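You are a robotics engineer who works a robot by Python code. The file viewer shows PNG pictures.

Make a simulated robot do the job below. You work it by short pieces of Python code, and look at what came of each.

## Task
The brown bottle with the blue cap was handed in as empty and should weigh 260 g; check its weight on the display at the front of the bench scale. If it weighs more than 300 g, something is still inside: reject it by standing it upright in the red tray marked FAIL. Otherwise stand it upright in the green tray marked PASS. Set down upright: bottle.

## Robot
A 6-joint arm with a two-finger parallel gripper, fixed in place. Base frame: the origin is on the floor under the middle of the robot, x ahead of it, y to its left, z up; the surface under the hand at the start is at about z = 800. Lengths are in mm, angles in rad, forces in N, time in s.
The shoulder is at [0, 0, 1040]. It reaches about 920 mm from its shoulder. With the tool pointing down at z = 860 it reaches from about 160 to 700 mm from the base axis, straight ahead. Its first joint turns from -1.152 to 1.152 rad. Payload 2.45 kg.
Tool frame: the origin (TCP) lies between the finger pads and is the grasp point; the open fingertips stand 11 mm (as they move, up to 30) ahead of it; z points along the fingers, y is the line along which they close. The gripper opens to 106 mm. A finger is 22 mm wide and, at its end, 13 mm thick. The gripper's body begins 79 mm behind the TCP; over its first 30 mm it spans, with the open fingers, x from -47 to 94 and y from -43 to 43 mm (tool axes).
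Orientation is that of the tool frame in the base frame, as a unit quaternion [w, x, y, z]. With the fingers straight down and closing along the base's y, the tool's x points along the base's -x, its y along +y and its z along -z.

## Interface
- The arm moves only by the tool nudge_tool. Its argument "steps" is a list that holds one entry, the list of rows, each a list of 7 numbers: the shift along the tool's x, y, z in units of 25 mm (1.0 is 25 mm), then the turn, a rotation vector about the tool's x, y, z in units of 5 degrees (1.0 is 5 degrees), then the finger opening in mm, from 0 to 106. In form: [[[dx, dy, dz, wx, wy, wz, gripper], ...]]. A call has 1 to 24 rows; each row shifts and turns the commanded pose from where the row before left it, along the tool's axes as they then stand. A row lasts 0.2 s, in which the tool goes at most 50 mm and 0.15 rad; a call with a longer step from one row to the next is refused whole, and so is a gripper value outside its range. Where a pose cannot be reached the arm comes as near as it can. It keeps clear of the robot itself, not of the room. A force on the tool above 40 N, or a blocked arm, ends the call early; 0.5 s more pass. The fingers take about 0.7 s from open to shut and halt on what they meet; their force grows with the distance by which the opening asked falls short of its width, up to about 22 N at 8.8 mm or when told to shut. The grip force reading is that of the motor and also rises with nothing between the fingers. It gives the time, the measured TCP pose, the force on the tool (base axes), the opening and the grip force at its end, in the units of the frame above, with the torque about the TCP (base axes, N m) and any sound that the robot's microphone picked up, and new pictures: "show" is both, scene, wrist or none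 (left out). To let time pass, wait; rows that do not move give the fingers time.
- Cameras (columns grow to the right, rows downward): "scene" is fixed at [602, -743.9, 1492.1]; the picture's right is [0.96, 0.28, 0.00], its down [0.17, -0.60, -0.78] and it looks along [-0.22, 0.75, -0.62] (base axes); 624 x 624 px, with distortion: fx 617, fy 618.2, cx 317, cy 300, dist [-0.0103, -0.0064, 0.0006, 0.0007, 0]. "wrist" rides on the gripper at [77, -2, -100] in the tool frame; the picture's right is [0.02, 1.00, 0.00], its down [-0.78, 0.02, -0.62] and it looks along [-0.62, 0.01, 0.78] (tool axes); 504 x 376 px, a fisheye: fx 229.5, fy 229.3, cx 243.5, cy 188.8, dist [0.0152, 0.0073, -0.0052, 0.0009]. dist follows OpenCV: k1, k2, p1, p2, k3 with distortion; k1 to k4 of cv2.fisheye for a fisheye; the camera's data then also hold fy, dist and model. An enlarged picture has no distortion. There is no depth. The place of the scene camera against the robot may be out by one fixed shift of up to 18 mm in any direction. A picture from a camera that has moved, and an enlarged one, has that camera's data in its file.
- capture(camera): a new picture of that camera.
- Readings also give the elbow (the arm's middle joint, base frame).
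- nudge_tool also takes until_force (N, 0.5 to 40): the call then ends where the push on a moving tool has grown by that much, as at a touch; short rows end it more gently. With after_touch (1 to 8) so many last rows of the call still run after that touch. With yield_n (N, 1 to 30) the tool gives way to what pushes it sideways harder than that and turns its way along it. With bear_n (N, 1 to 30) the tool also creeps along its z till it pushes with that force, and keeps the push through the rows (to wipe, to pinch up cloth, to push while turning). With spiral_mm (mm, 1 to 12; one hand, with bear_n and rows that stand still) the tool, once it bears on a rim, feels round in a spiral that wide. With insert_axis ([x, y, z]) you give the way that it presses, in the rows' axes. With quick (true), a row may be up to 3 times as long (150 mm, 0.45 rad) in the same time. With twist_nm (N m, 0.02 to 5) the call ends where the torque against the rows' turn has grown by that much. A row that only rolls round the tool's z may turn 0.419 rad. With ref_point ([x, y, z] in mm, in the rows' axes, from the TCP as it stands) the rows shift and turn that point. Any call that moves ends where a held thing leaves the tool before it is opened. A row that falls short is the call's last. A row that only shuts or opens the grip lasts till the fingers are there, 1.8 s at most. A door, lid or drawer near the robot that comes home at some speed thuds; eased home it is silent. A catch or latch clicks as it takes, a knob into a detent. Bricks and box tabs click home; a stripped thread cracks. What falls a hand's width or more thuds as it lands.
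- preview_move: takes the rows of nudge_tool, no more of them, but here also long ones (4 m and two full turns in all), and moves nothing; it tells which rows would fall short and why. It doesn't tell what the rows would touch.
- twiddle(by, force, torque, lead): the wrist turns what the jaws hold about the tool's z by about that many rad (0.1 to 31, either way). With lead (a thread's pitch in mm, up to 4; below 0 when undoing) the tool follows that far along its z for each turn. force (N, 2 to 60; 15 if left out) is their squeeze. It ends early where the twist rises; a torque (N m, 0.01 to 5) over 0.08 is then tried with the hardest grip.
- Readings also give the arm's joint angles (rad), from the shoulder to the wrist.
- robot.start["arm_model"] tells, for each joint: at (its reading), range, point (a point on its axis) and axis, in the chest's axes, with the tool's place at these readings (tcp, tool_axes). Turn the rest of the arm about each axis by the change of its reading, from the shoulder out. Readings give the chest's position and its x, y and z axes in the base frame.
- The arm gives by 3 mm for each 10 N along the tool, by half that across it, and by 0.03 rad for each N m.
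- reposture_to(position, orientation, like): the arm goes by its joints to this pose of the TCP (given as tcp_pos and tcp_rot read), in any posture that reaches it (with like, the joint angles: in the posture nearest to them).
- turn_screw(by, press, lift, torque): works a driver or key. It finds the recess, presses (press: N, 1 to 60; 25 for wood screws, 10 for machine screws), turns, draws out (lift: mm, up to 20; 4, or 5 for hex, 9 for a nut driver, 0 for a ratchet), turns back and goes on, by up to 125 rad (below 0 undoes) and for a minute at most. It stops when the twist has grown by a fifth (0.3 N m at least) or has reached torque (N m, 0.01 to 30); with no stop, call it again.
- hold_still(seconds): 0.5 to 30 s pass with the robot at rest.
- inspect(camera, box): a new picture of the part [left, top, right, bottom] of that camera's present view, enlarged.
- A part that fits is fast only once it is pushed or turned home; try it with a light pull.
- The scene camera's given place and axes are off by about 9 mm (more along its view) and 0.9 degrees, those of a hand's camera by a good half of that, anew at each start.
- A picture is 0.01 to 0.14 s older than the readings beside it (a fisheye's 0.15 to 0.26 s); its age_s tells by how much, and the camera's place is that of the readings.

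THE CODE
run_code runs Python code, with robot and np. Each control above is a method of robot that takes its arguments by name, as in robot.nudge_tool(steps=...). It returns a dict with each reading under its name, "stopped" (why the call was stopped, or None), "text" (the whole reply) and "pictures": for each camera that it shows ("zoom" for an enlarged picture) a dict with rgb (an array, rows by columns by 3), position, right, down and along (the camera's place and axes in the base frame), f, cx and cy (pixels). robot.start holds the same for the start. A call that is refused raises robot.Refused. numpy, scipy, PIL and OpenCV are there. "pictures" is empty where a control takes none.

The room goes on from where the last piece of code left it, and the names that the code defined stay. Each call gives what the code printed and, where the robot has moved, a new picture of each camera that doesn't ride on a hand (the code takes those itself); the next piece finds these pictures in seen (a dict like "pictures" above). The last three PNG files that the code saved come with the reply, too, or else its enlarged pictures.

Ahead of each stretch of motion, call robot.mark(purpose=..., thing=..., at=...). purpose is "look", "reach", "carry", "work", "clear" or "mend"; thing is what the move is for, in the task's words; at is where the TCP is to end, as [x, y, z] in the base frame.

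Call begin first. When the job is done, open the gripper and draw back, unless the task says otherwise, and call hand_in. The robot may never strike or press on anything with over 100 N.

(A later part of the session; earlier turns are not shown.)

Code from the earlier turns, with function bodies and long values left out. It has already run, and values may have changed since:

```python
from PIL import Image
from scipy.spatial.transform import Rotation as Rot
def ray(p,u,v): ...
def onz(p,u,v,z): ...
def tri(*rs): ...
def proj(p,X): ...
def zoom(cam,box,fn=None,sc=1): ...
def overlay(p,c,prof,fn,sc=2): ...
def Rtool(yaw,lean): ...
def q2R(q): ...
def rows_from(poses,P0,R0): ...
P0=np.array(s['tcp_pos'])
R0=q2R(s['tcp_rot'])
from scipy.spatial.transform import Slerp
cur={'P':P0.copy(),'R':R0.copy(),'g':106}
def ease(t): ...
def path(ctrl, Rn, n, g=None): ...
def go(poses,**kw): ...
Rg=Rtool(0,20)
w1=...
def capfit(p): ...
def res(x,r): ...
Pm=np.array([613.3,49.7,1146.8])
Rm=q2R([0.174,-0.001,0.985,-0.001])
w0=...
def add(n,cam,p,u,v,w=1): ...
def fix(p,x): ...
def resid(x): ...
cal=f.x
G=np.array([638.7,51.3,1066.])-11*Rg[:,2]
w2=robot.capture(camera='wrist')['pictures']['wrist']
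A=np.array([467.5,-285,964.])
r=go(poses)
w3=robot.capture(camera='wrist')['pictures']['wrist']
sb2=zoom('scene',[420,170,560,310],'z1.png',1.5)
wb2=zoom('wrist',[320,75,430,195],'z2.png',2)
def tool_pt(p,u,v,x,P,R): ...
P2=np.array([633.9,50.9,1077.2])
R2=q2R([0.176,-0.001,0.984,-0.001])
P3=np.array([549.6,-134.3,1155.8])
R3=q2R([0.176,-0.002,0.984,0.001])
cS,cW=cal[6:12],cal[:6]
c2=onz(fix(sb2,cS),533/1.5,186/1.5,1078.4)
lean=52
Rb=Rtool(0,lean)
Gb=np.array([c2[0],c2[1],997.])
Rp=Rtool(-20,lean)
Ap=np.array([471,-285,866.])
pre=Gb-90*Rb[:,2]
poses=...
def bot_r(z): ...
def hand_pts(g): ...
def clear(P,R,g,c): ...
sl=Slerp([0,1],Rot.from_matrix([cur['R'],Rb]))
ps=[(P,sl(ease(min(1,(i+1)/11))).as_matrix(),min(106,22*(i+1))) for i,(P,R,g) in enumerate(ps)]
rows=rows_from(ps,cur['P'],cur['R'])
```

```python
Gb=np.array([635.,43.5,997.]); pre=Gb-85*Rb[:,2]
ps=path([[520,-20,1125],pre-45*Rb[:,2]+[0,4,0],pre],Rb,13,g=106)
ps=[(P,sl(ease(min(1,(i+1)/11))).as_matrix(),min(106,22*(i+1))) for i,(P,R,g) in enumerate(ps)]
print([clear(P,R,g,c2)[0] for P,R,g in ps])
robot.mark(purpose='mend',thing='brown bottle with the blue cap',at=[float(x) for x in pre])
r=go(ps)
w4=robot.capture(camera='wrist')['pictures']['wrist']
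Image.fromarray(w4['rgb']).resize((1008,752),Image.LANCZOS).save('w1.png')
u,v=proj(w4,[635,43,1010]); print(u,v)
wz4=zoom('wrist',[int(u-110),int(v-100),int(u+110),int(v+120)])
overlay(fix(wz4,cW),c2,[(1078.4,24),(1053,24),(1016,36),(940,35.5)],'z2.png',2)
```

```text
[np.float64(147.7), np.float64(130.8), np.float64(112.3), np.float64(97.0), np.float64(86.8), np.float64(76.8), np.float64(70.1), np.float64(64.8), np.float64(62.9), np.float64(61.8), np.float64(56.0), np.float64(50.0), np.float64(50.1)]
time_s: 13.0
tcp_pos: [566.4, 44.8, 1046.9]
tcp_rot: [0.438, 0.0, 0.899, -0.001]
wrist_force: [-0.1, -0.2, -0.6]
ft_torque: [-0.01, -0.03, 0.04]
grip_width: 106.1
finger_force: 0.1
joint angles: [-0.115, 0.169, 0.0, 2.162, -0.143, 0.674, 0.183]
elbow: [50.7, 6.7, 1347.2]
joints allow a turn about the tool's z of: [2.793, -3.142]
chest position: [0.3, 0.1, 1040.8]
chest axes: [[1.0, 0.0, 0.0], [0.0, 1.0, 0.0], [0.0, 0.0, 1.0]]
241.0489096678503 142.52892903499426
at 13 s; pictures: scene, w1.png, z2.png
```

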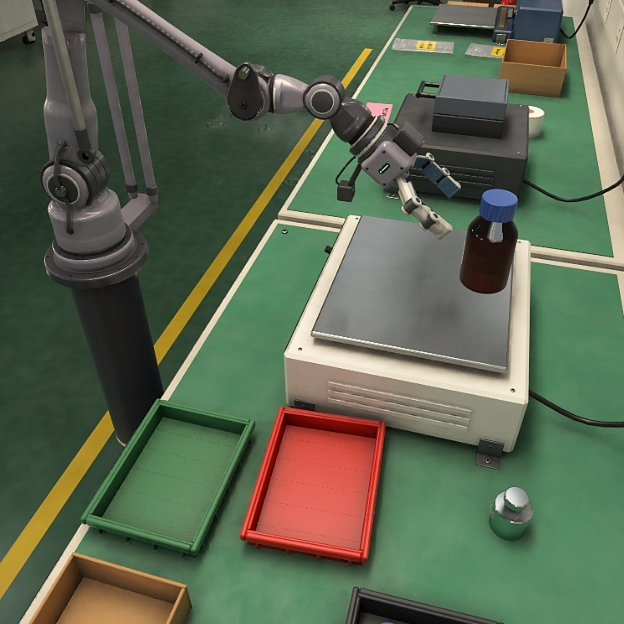

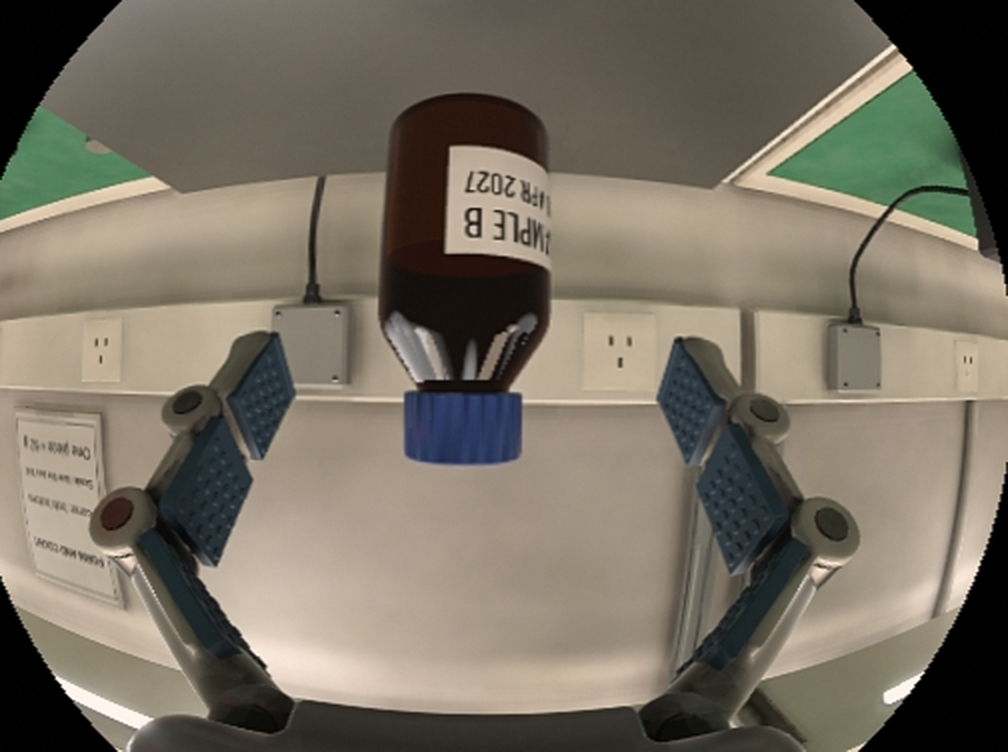

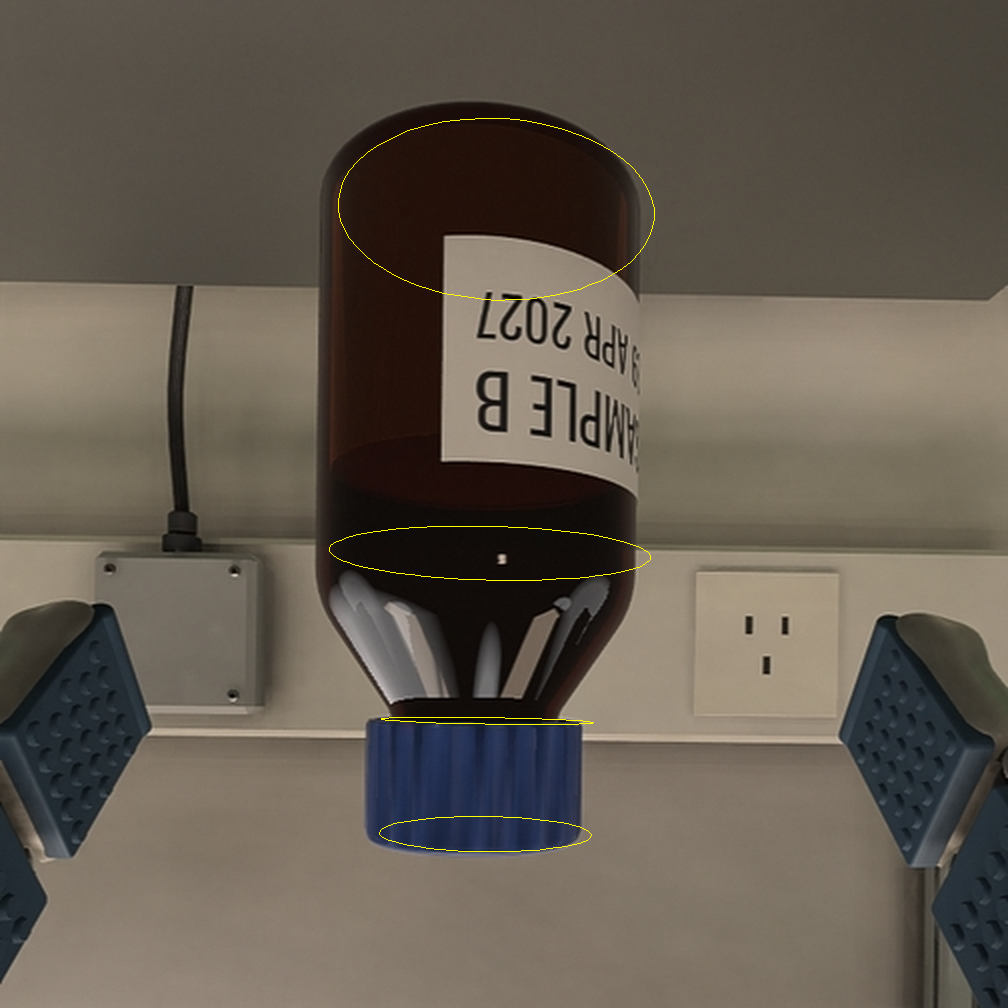

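```python
def to_tool(p):
    # same camera, expressed in the tool frame through its fixed mount
    q=dict(p); q['position']=R0.T@(w0['position']-P0)
    for k in('right','down','along'): q[k]=R0.T@w0[k]
    return fix(q,cW)
q=to_tool(wz4); q4=to_tool(w4)
dep=np.linalg.norm(fix(wz4,cW)['position'][:2]-c2[:2]); print('depth',dep, wz4['position'])
for nm,(a,b) in {'body':((316,550),(637,555)),'low':((321,200),(640,205)),'cap':((364,780),(582,785))}.items():
    o,d1=ray(q,a[0]/2,a[1]/2);o,d2=ray(q,b[0]/2,b[1]/2); d=(d1+d2);d/=np.linalg.norm(d)
    h=Rb@d; t=dep/np.hypot(h[0],h[1]); print(nm,(o+d*t).round(1),'dia',round(t*np.linalg.norm(d1-d2),1))
ys=[]
for u,v in((285.5,362),(668,367.5)):
    o,d=ray(q4,u/2,v/2); ys.append(o-d*o[0]/d[0])
print(ys, cur['P'])
```

```text
depth 189.91508870711075 [ 439.8   42.9 1048.8]
body [-16.6  -5.7  75.1] dia 71.8
low [ 46.3  -6.6 124.2] dia 71.7
cap [-58.   -5.5  42.8] dia 49.2
[array([  0.        , -55.58919568,   7.50438859]), array([ 0.        , 56.33628506,  8.88030199])] [ 568.01908594   43.5        1049.3312254 ]
at 13 s; pictures: none, as the robot has not moved
```

```python
Gb=cur['P']+Rb@np.array([0,-5.5,85])+[0,0,1.5]; print(Gb)
robot.mark(purpose='mend',thing='brown bottle with the blue cap',at=[float(x) for x in Gb])
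ps=path([cur['P']+Rb@np.array([0,-6,35]),Gb],Rb,8,g=106)
ps=[(P,R,g) for (P,R,_),g in zip(ps,[106,106,106,106,104,100,96,90])]
ps+=[(Gb,Rb,80),(Gb,Rb,72),(Gb,Rb,0),(Gb,Rb,0),(Gb,Rb,0)]
r=go(ps)
w5=robot.capture(camera='wrist')['pictures']['wrist']
Image.fromarray(w5['rgb']).resize((1008,752),Image.LANCZOS).save('w1.png')
sz5=zoom('scene',[390,150,550,310],'z2.png',1.5)
```

```text
[635.   38.  998.5]
time_s: 16.3
tcp_pos: [633.9, 40.2, 999.3]
tcp_rot: [0.439, -0.001, 0.899, 0.002]
wrist_force: [-0.1, 1.2, 0.2]
mean force: [-0.01, -0.08, -0.04]
ft_torque: [0.02, -0.04, 0.03]
grip_width: 68.2
finger_force: 21.4
joint angles: [-0.087, 0.449, 0.0, 2.262, -0.11, 0.668, 0.141]
elbow: [136.9, 12.7, 1322.5]
joints allow a turn about the tool's z of: [2.793, -3.142]
chest position: [0.3, 0.1, 1040.8]
chest axes: [[1.0, 0.0, 0.0], [0.0, 1.0, 0.0], [0.0, 0.0, 1.0]]
at 16 s; pictures: scene, w1.png, z2.png
```

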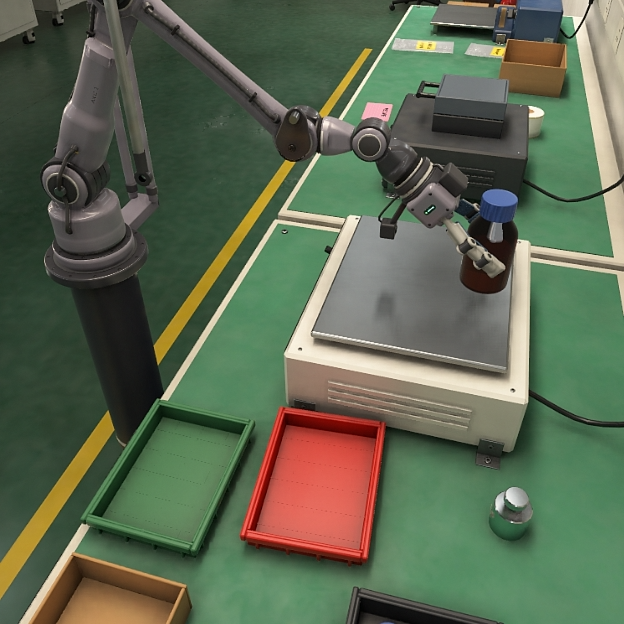

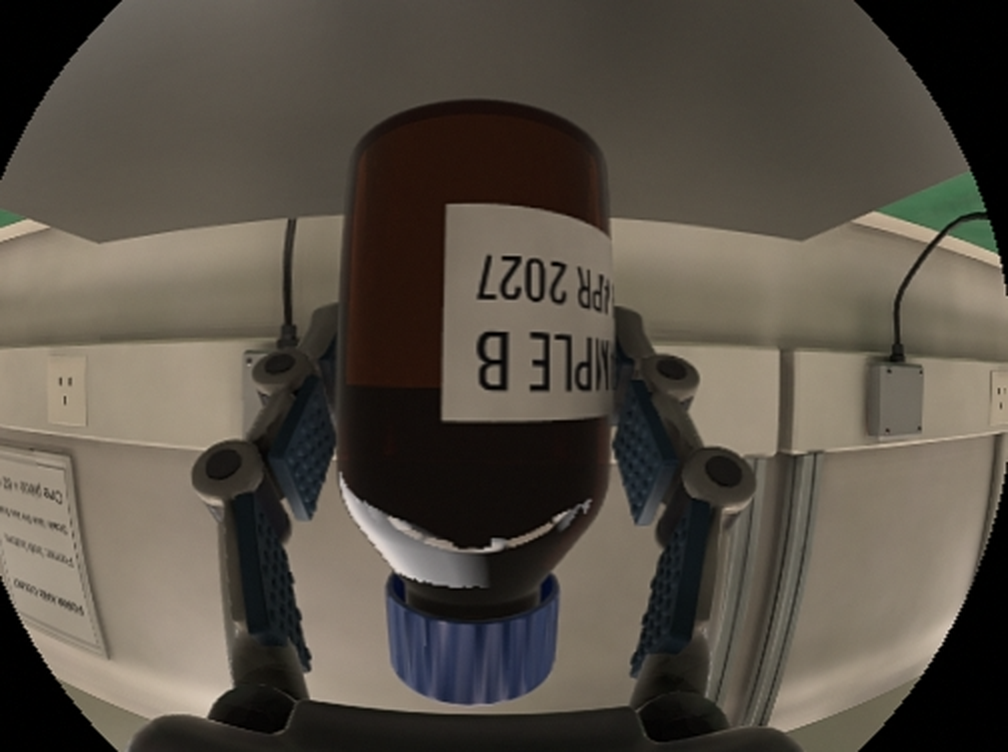

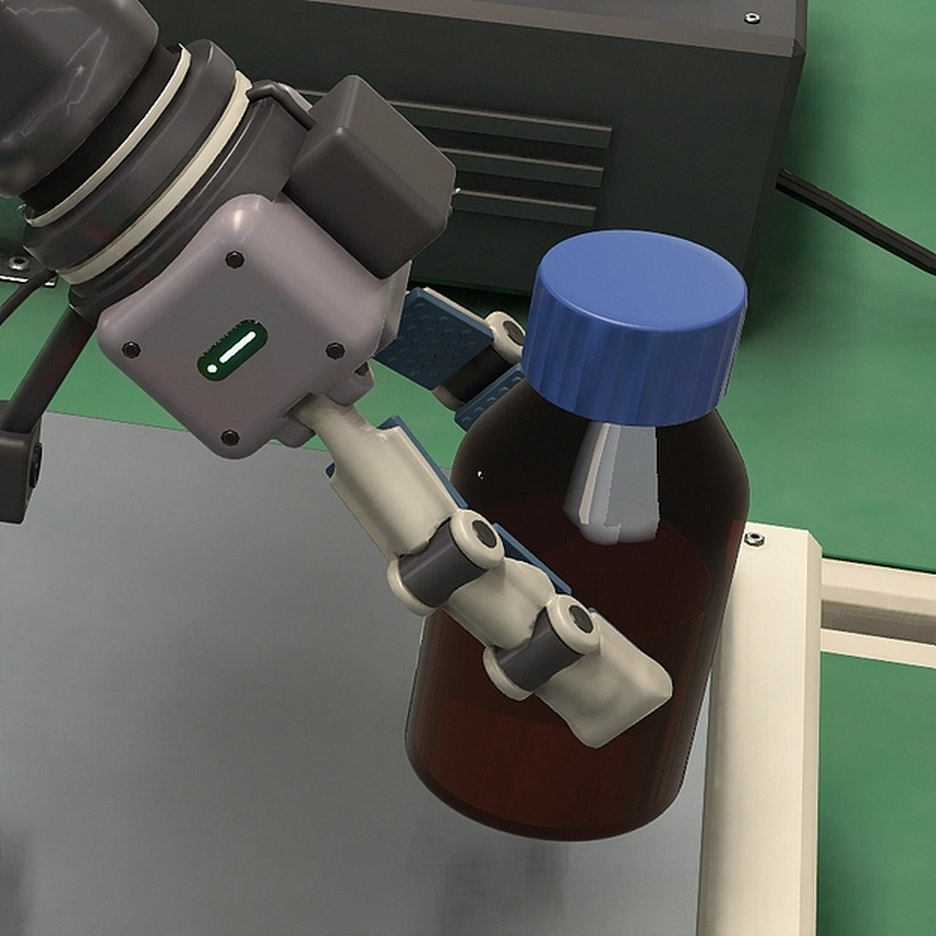

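```python
L=Gb+[0,0,10]
robot.mark(purpose='carry',thing='brown bottle with the blue cap',at=[float(x) for x in L])
r=go(path([L],Rb,4,g=0)+[(L,Rb,0)]*5)
w6=robot.capture(camera='wrist')['pictures']['wrist']
Image.fromarray(np.hstack([w5['rgb'][:,130:350],w6['rgb'][:,130:350]])).resize((1100,940),Image.LANCZOS).save('w1.png')
sz6=zoom('scene',[390,150,550,310],'z2.png',1.5)
```

```text
time_s: 18.2
tcp_pos: [633.4, 38.9, 1007.4]
tcp_rot: [0.439, -0.001, 0.899, 0.002]
wrist_force: [0.0, 0.0, -4.2]
mean force: [0.08, 0.01, -4.0]
ft_torque: [0.0, 0.0, -0.01]
grip_width: 68.2
finger_force: 21.8
joint angles: [-0.084, 0.433, 0.0, 2.231, -0.106, 0.668, 0.136]
elbow: [129.1, 11.1, 1322.0]
joints allow a turn about the tool's z of: [2.793, -3.142]
chest position: [0.4, 0.1, 1040.8]
chest axes: [[1.0, 0.0, -0.0001], [0.0, 1.0, 0.0], [0.0001, 0.0, 1.0]]
at 18 s; pictures: scene, w1.png, z2.png
```

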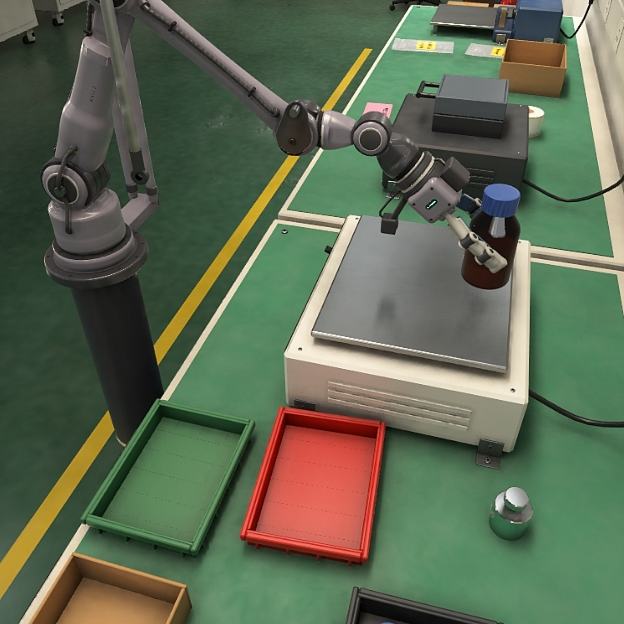

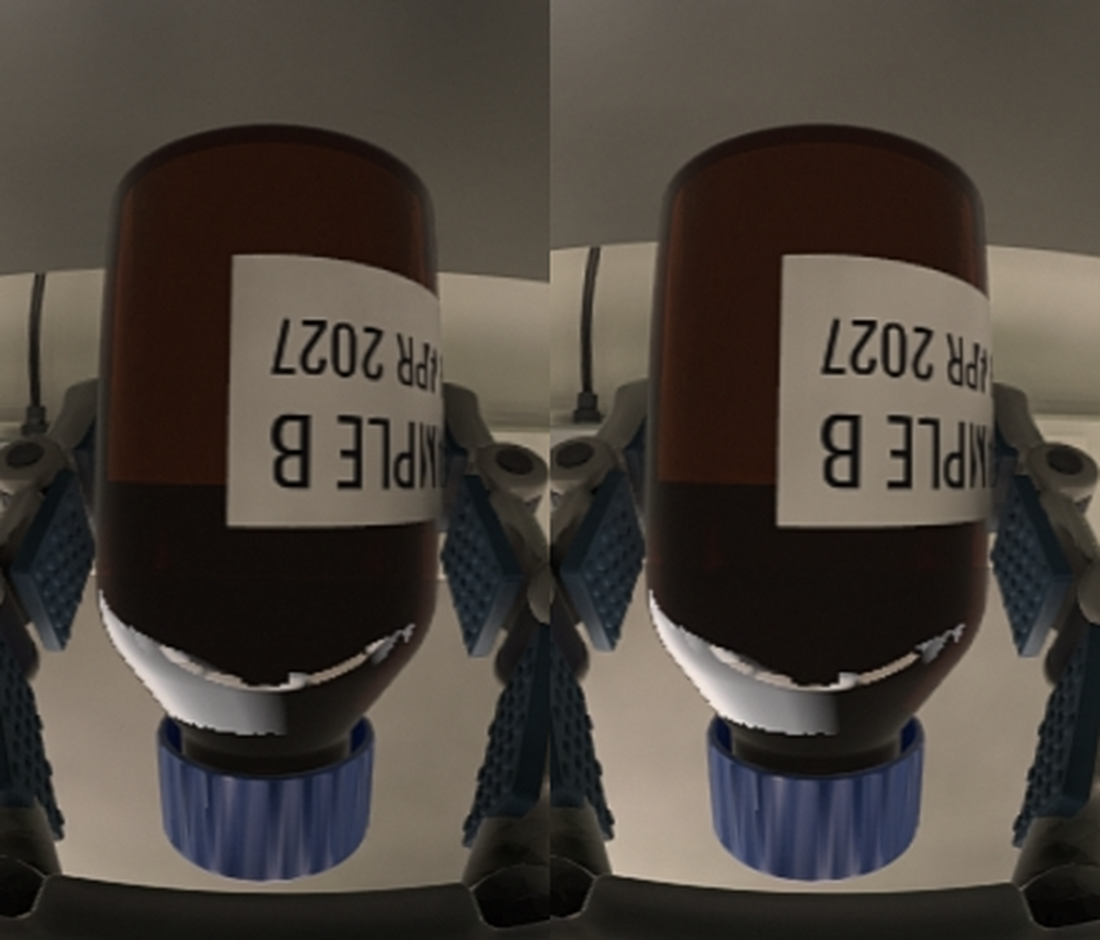

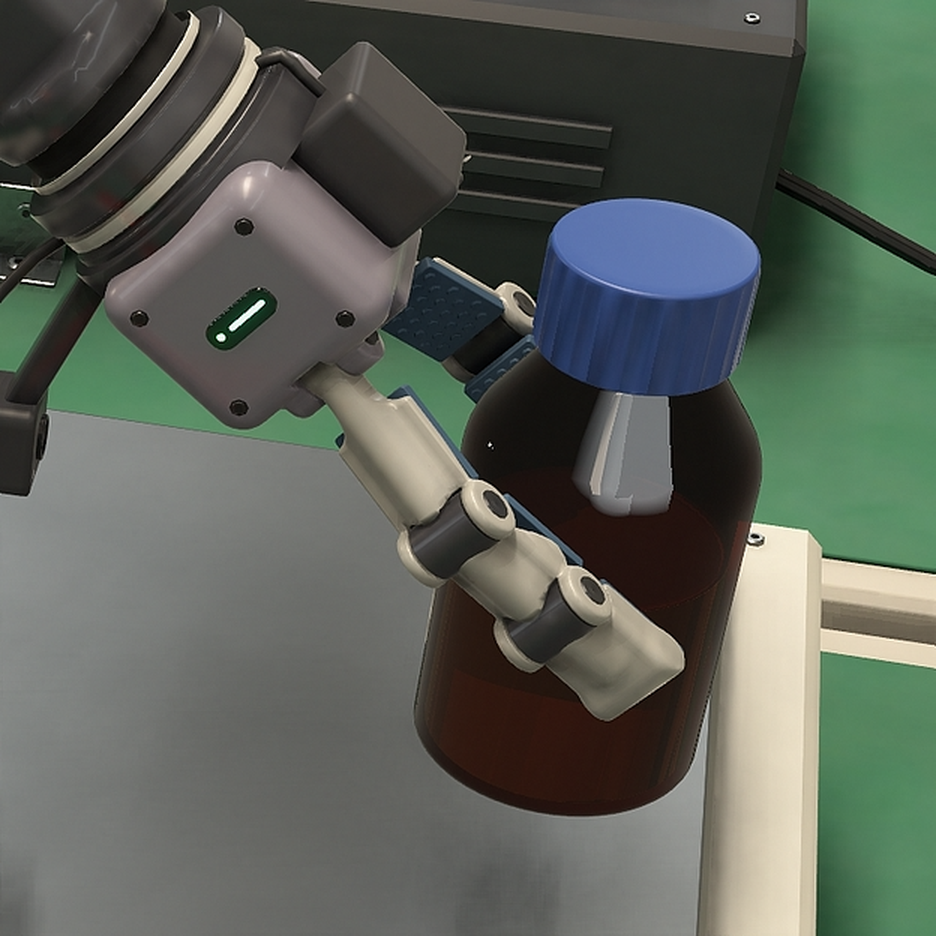

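```python
A=np.array([470.,-287,884.]); Rp=Rtool(-8,lean)
ps=path([L+[0,0,45],[560,-120,1035],[480,-290,1110],[468,-292,1030],A],Rp,24,g=0)
def scale_clear(P,R):
    W=P+hand_pts(72)@R.T
    ang=np.linspace(0,2*np.pi,24); B=np.c_[P[0]+36*np.cos(ang),P[1]+36*np.sin(ang),np.full(24,P[2]-61)]
    out=[]
    for X in (W,B):
        d=np.maximum(np.maximum(np.array([390,-176,800])-X,X-np.array([705,215,939])),0); out.append(round(float(np.linalg.norm(d,axis=1).min())))
    return out, round(float(W[:,2].min()))
for P,R,g in ps: print(P.round(),scale_clear(P,R))
rows=rows_from(ps,cur['P'],cur['R']); print(max(np.linalg.norm(r[:3])*25 for r in rows))
pv=robot.preview_move(steps=[rows])['text']; print(pv)
if 'every row' in pv and min(scale_clear(P,R)[0][1] for P,R,g in ps[4:])>=20:
    robot.mark(purpose='carry',thing='brown bottle with the blue cap',at=[470,-287,867])
    r=go(ps)
    w7=robot.capture(camera='wrist')['pictures']['wrist']
    Image.fromarray(w7['rgb']).resize((1008,752),Image.LANCZOS).save('w1.png')
    sz7=zoom('scene',[160,320,420,580],'z2.png',1.5)
```

```text
[ 635.   38. 1011.] ([47, 11], 986)
[ 634.   36. 1017.] ([53, 17], 992)
[ 630.   28. 1023.] ([60, 23], 999)
[ 625.   16. 1029.] ([66, 29], 1005)
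[ 617.    0. 1034.] ([71, 34], 1010)
[ 608.  -19. 1039.] ([75, 39], 1014)
[ 598.  -41. 1043.] ([79, 43], 1018)
[ 586.  -65. 1047.] ([83, 47], 1022)
[ 573.  -92. 1050.] ([86, 50], 1025)
[ 559. -120. 1053.] ([89, 53], 1028)
[ 545. -149. 1055.] ([91, 55], 1030)
[ 531. -178. 1055.] ([91, 55], 1030)
[ 516. -207. 1052.] ([89, 52], 1028)
[ 502. -235. 1045.] ([82, 51], 1020)
[ 489. -259. 1030.] ([75, 56], 1005)
[ 479. -275. 1008.] ([68, 64], 983)
[ 474. -284.  982.] ([63, 72], 957)
[ 471. -287.  958.] ([62, 75], 933)
[ 470. -288.  936.] ([59, 76], 911)
[ 470. -288.  918.] ([58, 76], 893)
[ 470. -288.  903.] ([57, 76], 878)
[ 470. -287.  893.] ([56, 75], 868)
[ 470. -287.  886.] ([56, 75], 861)
[ 470. -287.  884.] ([56, 75], 859)
32.861851370893255
every row is in reach
time_s: 23.3
tcp_pos: [469.5, -285.9, 884.3]
tcp_rot: [0.436, 0.061, 0.897, -0.031]
wrist_force: [-0.1, 0.3, -4.2]
ft_torque: [0.01, 0.0, 0.01]
grip_width: 68.2
finger_force: 21.7
joint angles: [0.73, 0.637, 0.0, 2.761, 0.618, 0.857, -0.829]
elbow: [138.5, -122.1, 1292.5]
joints allow a turn about the tool's z of: [3.84, -2.094]
chest position: [0.3, 0.1, 1040.8]
chest axes: [[1.0, 0.0, -0.0001], [0.0, 1.0, 0.0], [0.0001, 0.0, 1.0]]
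at 23 s; pictures: scene, w1.png, z2.png
```

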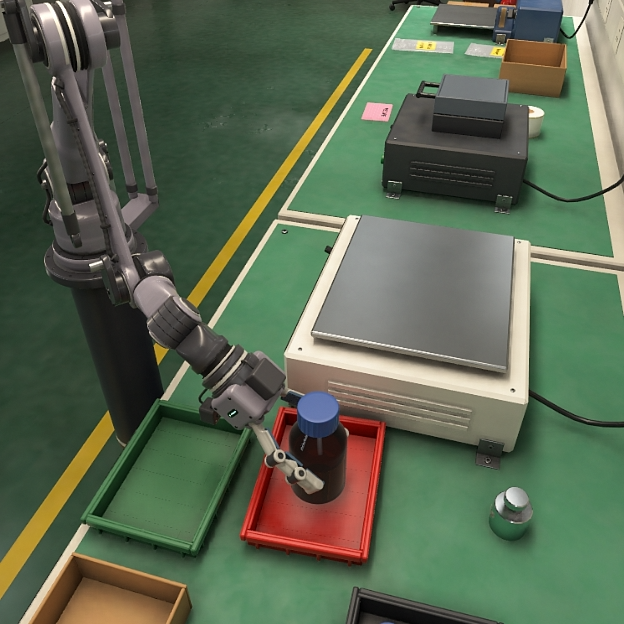

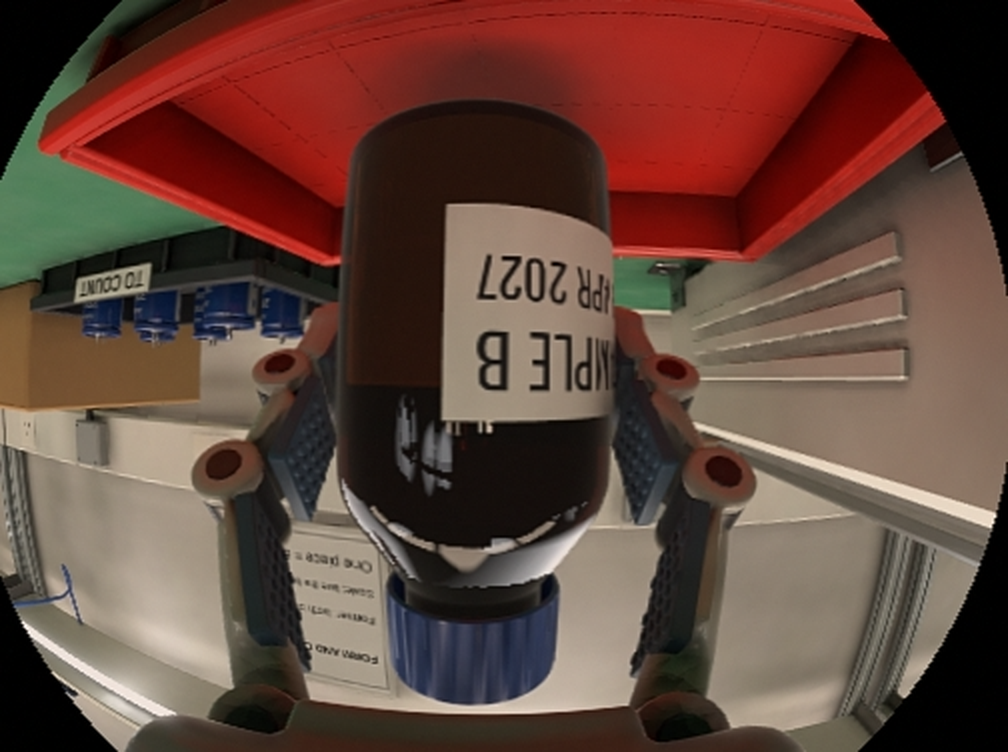

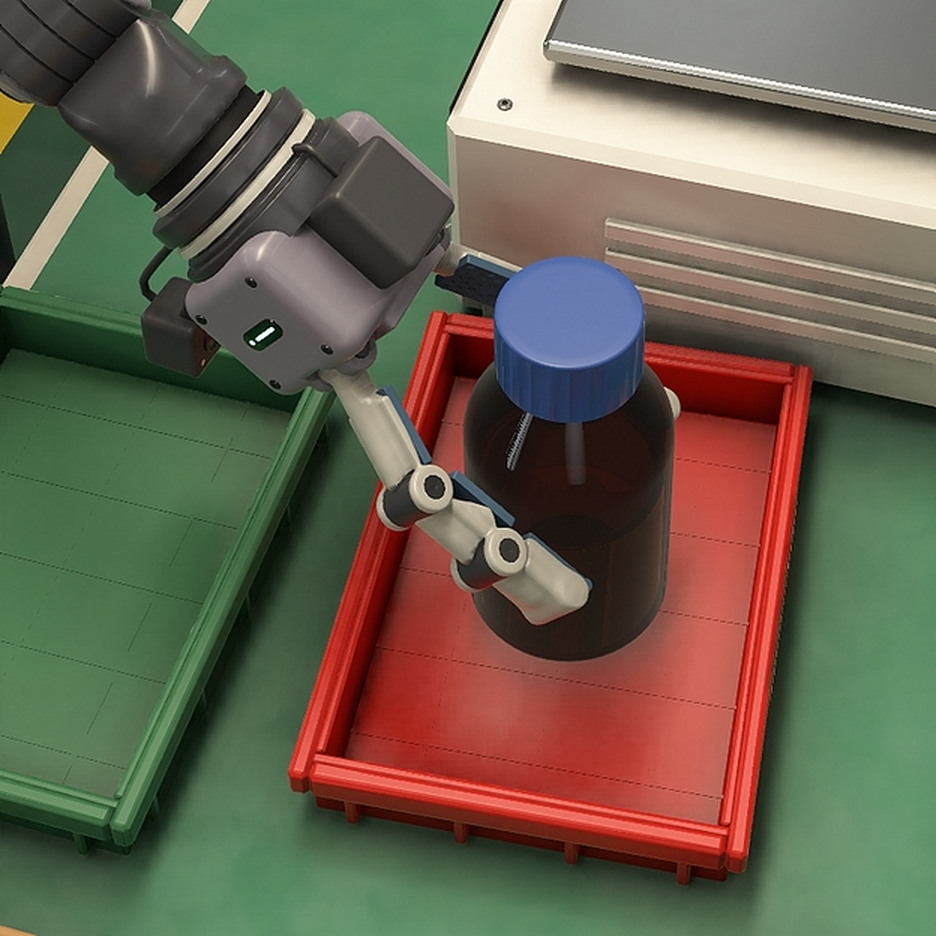

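```python
zs=[881,878,875,873,871,869,867.5,866,864.5,863,861.5,860]
ps=[(np.array([470.,-287,z]),Rp,0) for z in zs]
print(robot.preview_move(steps=[rows_from(ps,cur['P'],cur['R'])])['text'])
robot.mark(purpose='carry',thing='brown bottle with the blue cap',at=[470,-287,866])
r=go(ps,until_force=3)
w8=robot.capture(camera='wrist')['pictures']['wrist']
Image.fromarray(w8['rgb']).resize((1008,752),Image.LANCZOS).save('w1.png')
sz8=zoom('scene',[160,320,420,580],'z2.png',1.5)
```

```text
every row is in reach
time_s: 25.4
tcp_pos: [469.1, -287.2, 868.1]
tcp_rot: [0.436, 0.061, 0.897, -0.031]
wrist_force: [0.1, -0.2, -3.5]
ft_torque: [0.05, 0.01, 0.0]
grip_width: 68.2
finger_force: 21.5
joint angles: [0.73, 0.691, 0.0, 2.81, 0.618, 0.859, -0.829]
elbow: [147.2, -130.7, 1278.6]
joints allow a turn about the tool's z of: [3.84, -2.094]
chest position: [0.3, 0.1, 1040.8]
chest axes: [[1.0, 0.0, 0.0], [0.0, 1.0, 0.0], [0.0, 0.0, 1.0]]
stopped in row 8: the force on the tool changed by as much as was asked; the commanded pose now lies on the row's line, as far along as the tool got
at 25 s; pictures: scene, w1.png, z2.png
```

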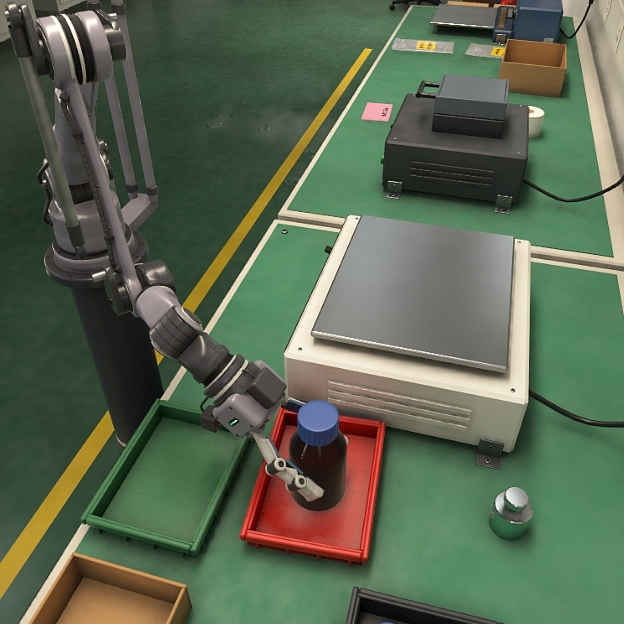

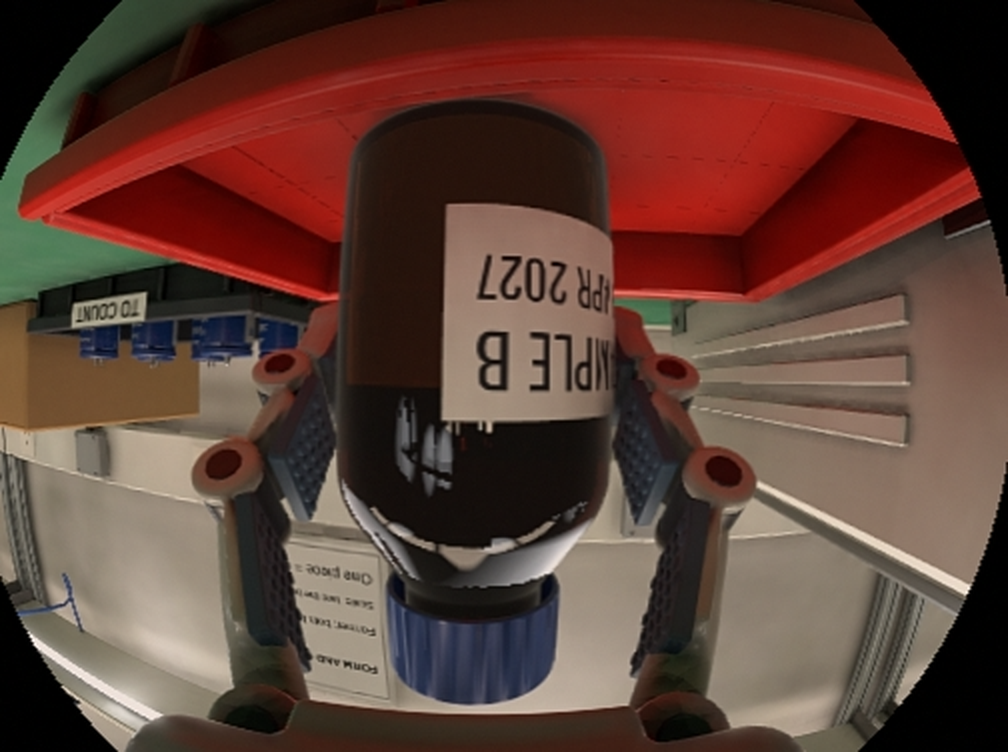

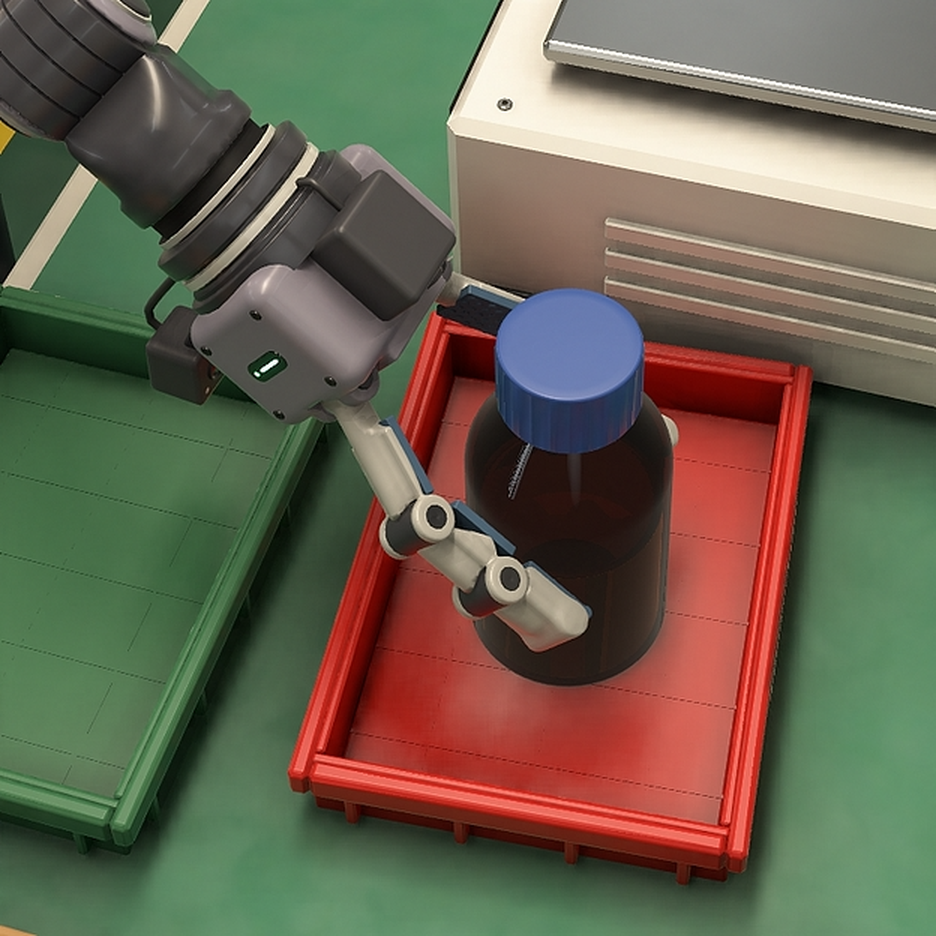

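```python
cur['R']=Rp; Pc=cur['P'].copy()
D=Pc-[0,0,1.0]
ps=[(D,Rp,0),(D,Rp,0),(D,Rp,72),(D,Rp,84),(D,Rp,98),(D,Rp,102)]
E=np.array([405.,-280,1030])
keep=dict(cur); cur['P']=D; cur['g']=102
ps+=path([D+[-45,6,55],E],Rp,10,g=106)
cur.update(keep)
cb=np.array([Pc[0]+2,Pc[1],0])
print([clear(P+[0,0,999-868],R,g,cb)[0] for P,R,g in ps[5:]])
print([scale_clear(P,R)[0][0] for P,R,g in ps[5:]])
pv=robot.preview_move(steps=[rows_from(ps,cur['P'],cur['R'])])['text']; print(pv)
if 'every row' in pv:
    robot.mark(purpose='clear',thing='brown bottle with the blue cap',at=[float(x) for x in E])
    r=go(ps)
    w9=robot.capture(camera='wrist')['pictures']['wrist']
    Image.fromarray(w9['rgb']).resize((1008,752),Image.LANCZOS).save('w1.png')
    sz9=zoom('scene',[160,320,420,580],'z2.png',1.5)
```

```text
[np.float64(12.5), np.float64(14.8), np.float64(15.0), np.float64(18.6), np.float64(31.6), np.float64(34.2), np.float64(46.0), np.float64(61.0), np.float64(75.1), np.float64(85.3), np.float64(88.9)]
[56, 56, 56, 54, 53, 55, 59, 66, 76, 85, 88]
every row is in reach
time_s: 29.4
tcp_pos: [406.4, -278.6, 1030.8]
tcp_rot: [0.436, 0.061, 0.897, -0.03]
wrist_force: [-0.1, -0.7, 0.1]
ft_torque: [-0.02, -0.05, 0.0]
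grip_width: 106.1
finger_force: 0.1
joint angles: [0.838, 0.058, 0.0, 2.253, 0.688, 0.923, -0.939]
elbow: [13.7, -14.9, 1352.3]
joints allow a turn about the tool's z of: [3.84, -1.92]
chest position: [0.3, 0.1, 1040.8]
chest axes: [[1.0, 0.0, 0.0], [0.0, 1.0, 0.0], [0.0, 0.0, 1.0]]
at 29 s; pictures: scene, w1.png, z2.png
```

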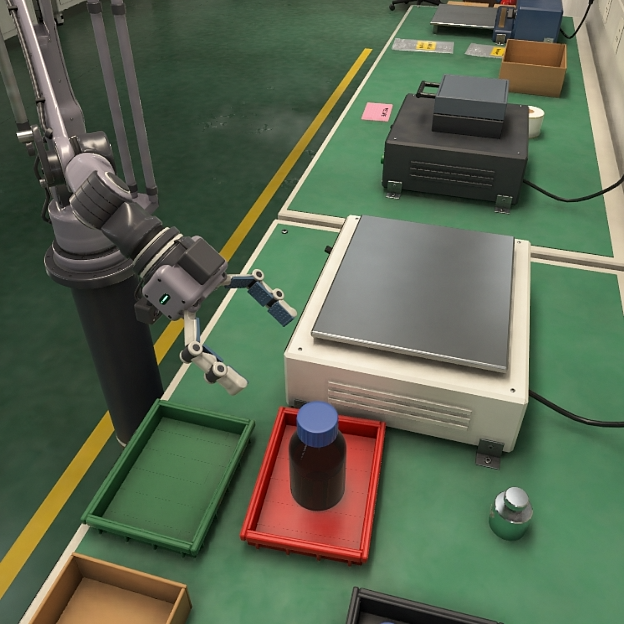

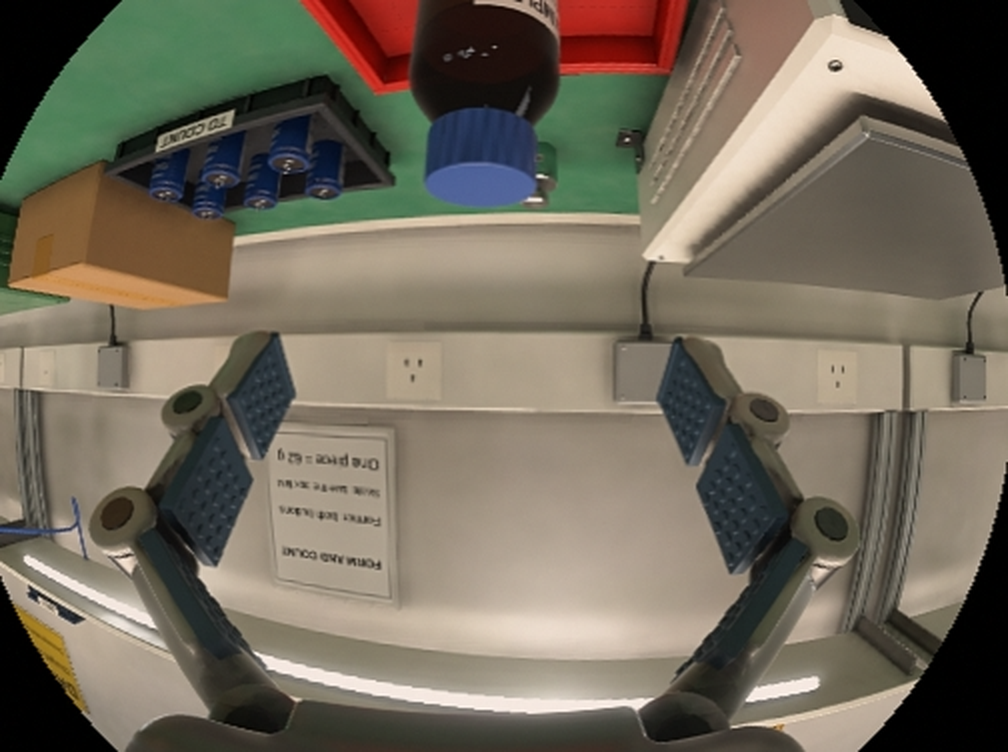

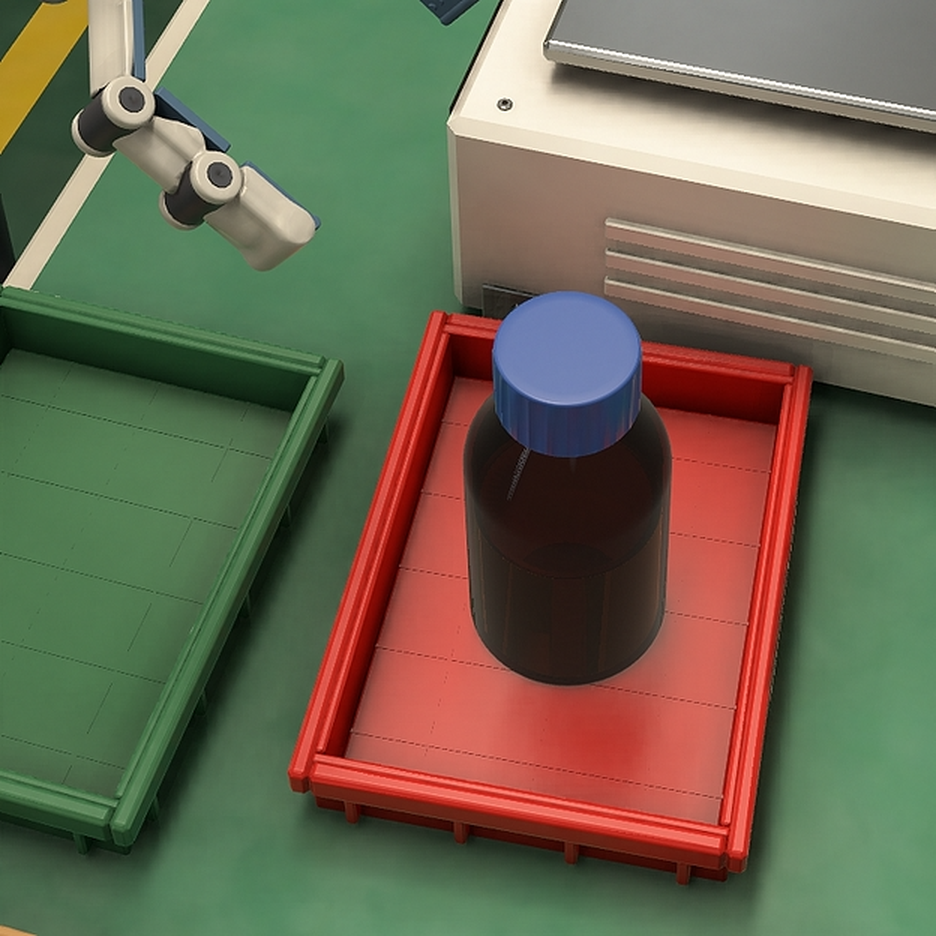

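Request:
hand_in()

```text
Handed in.
```

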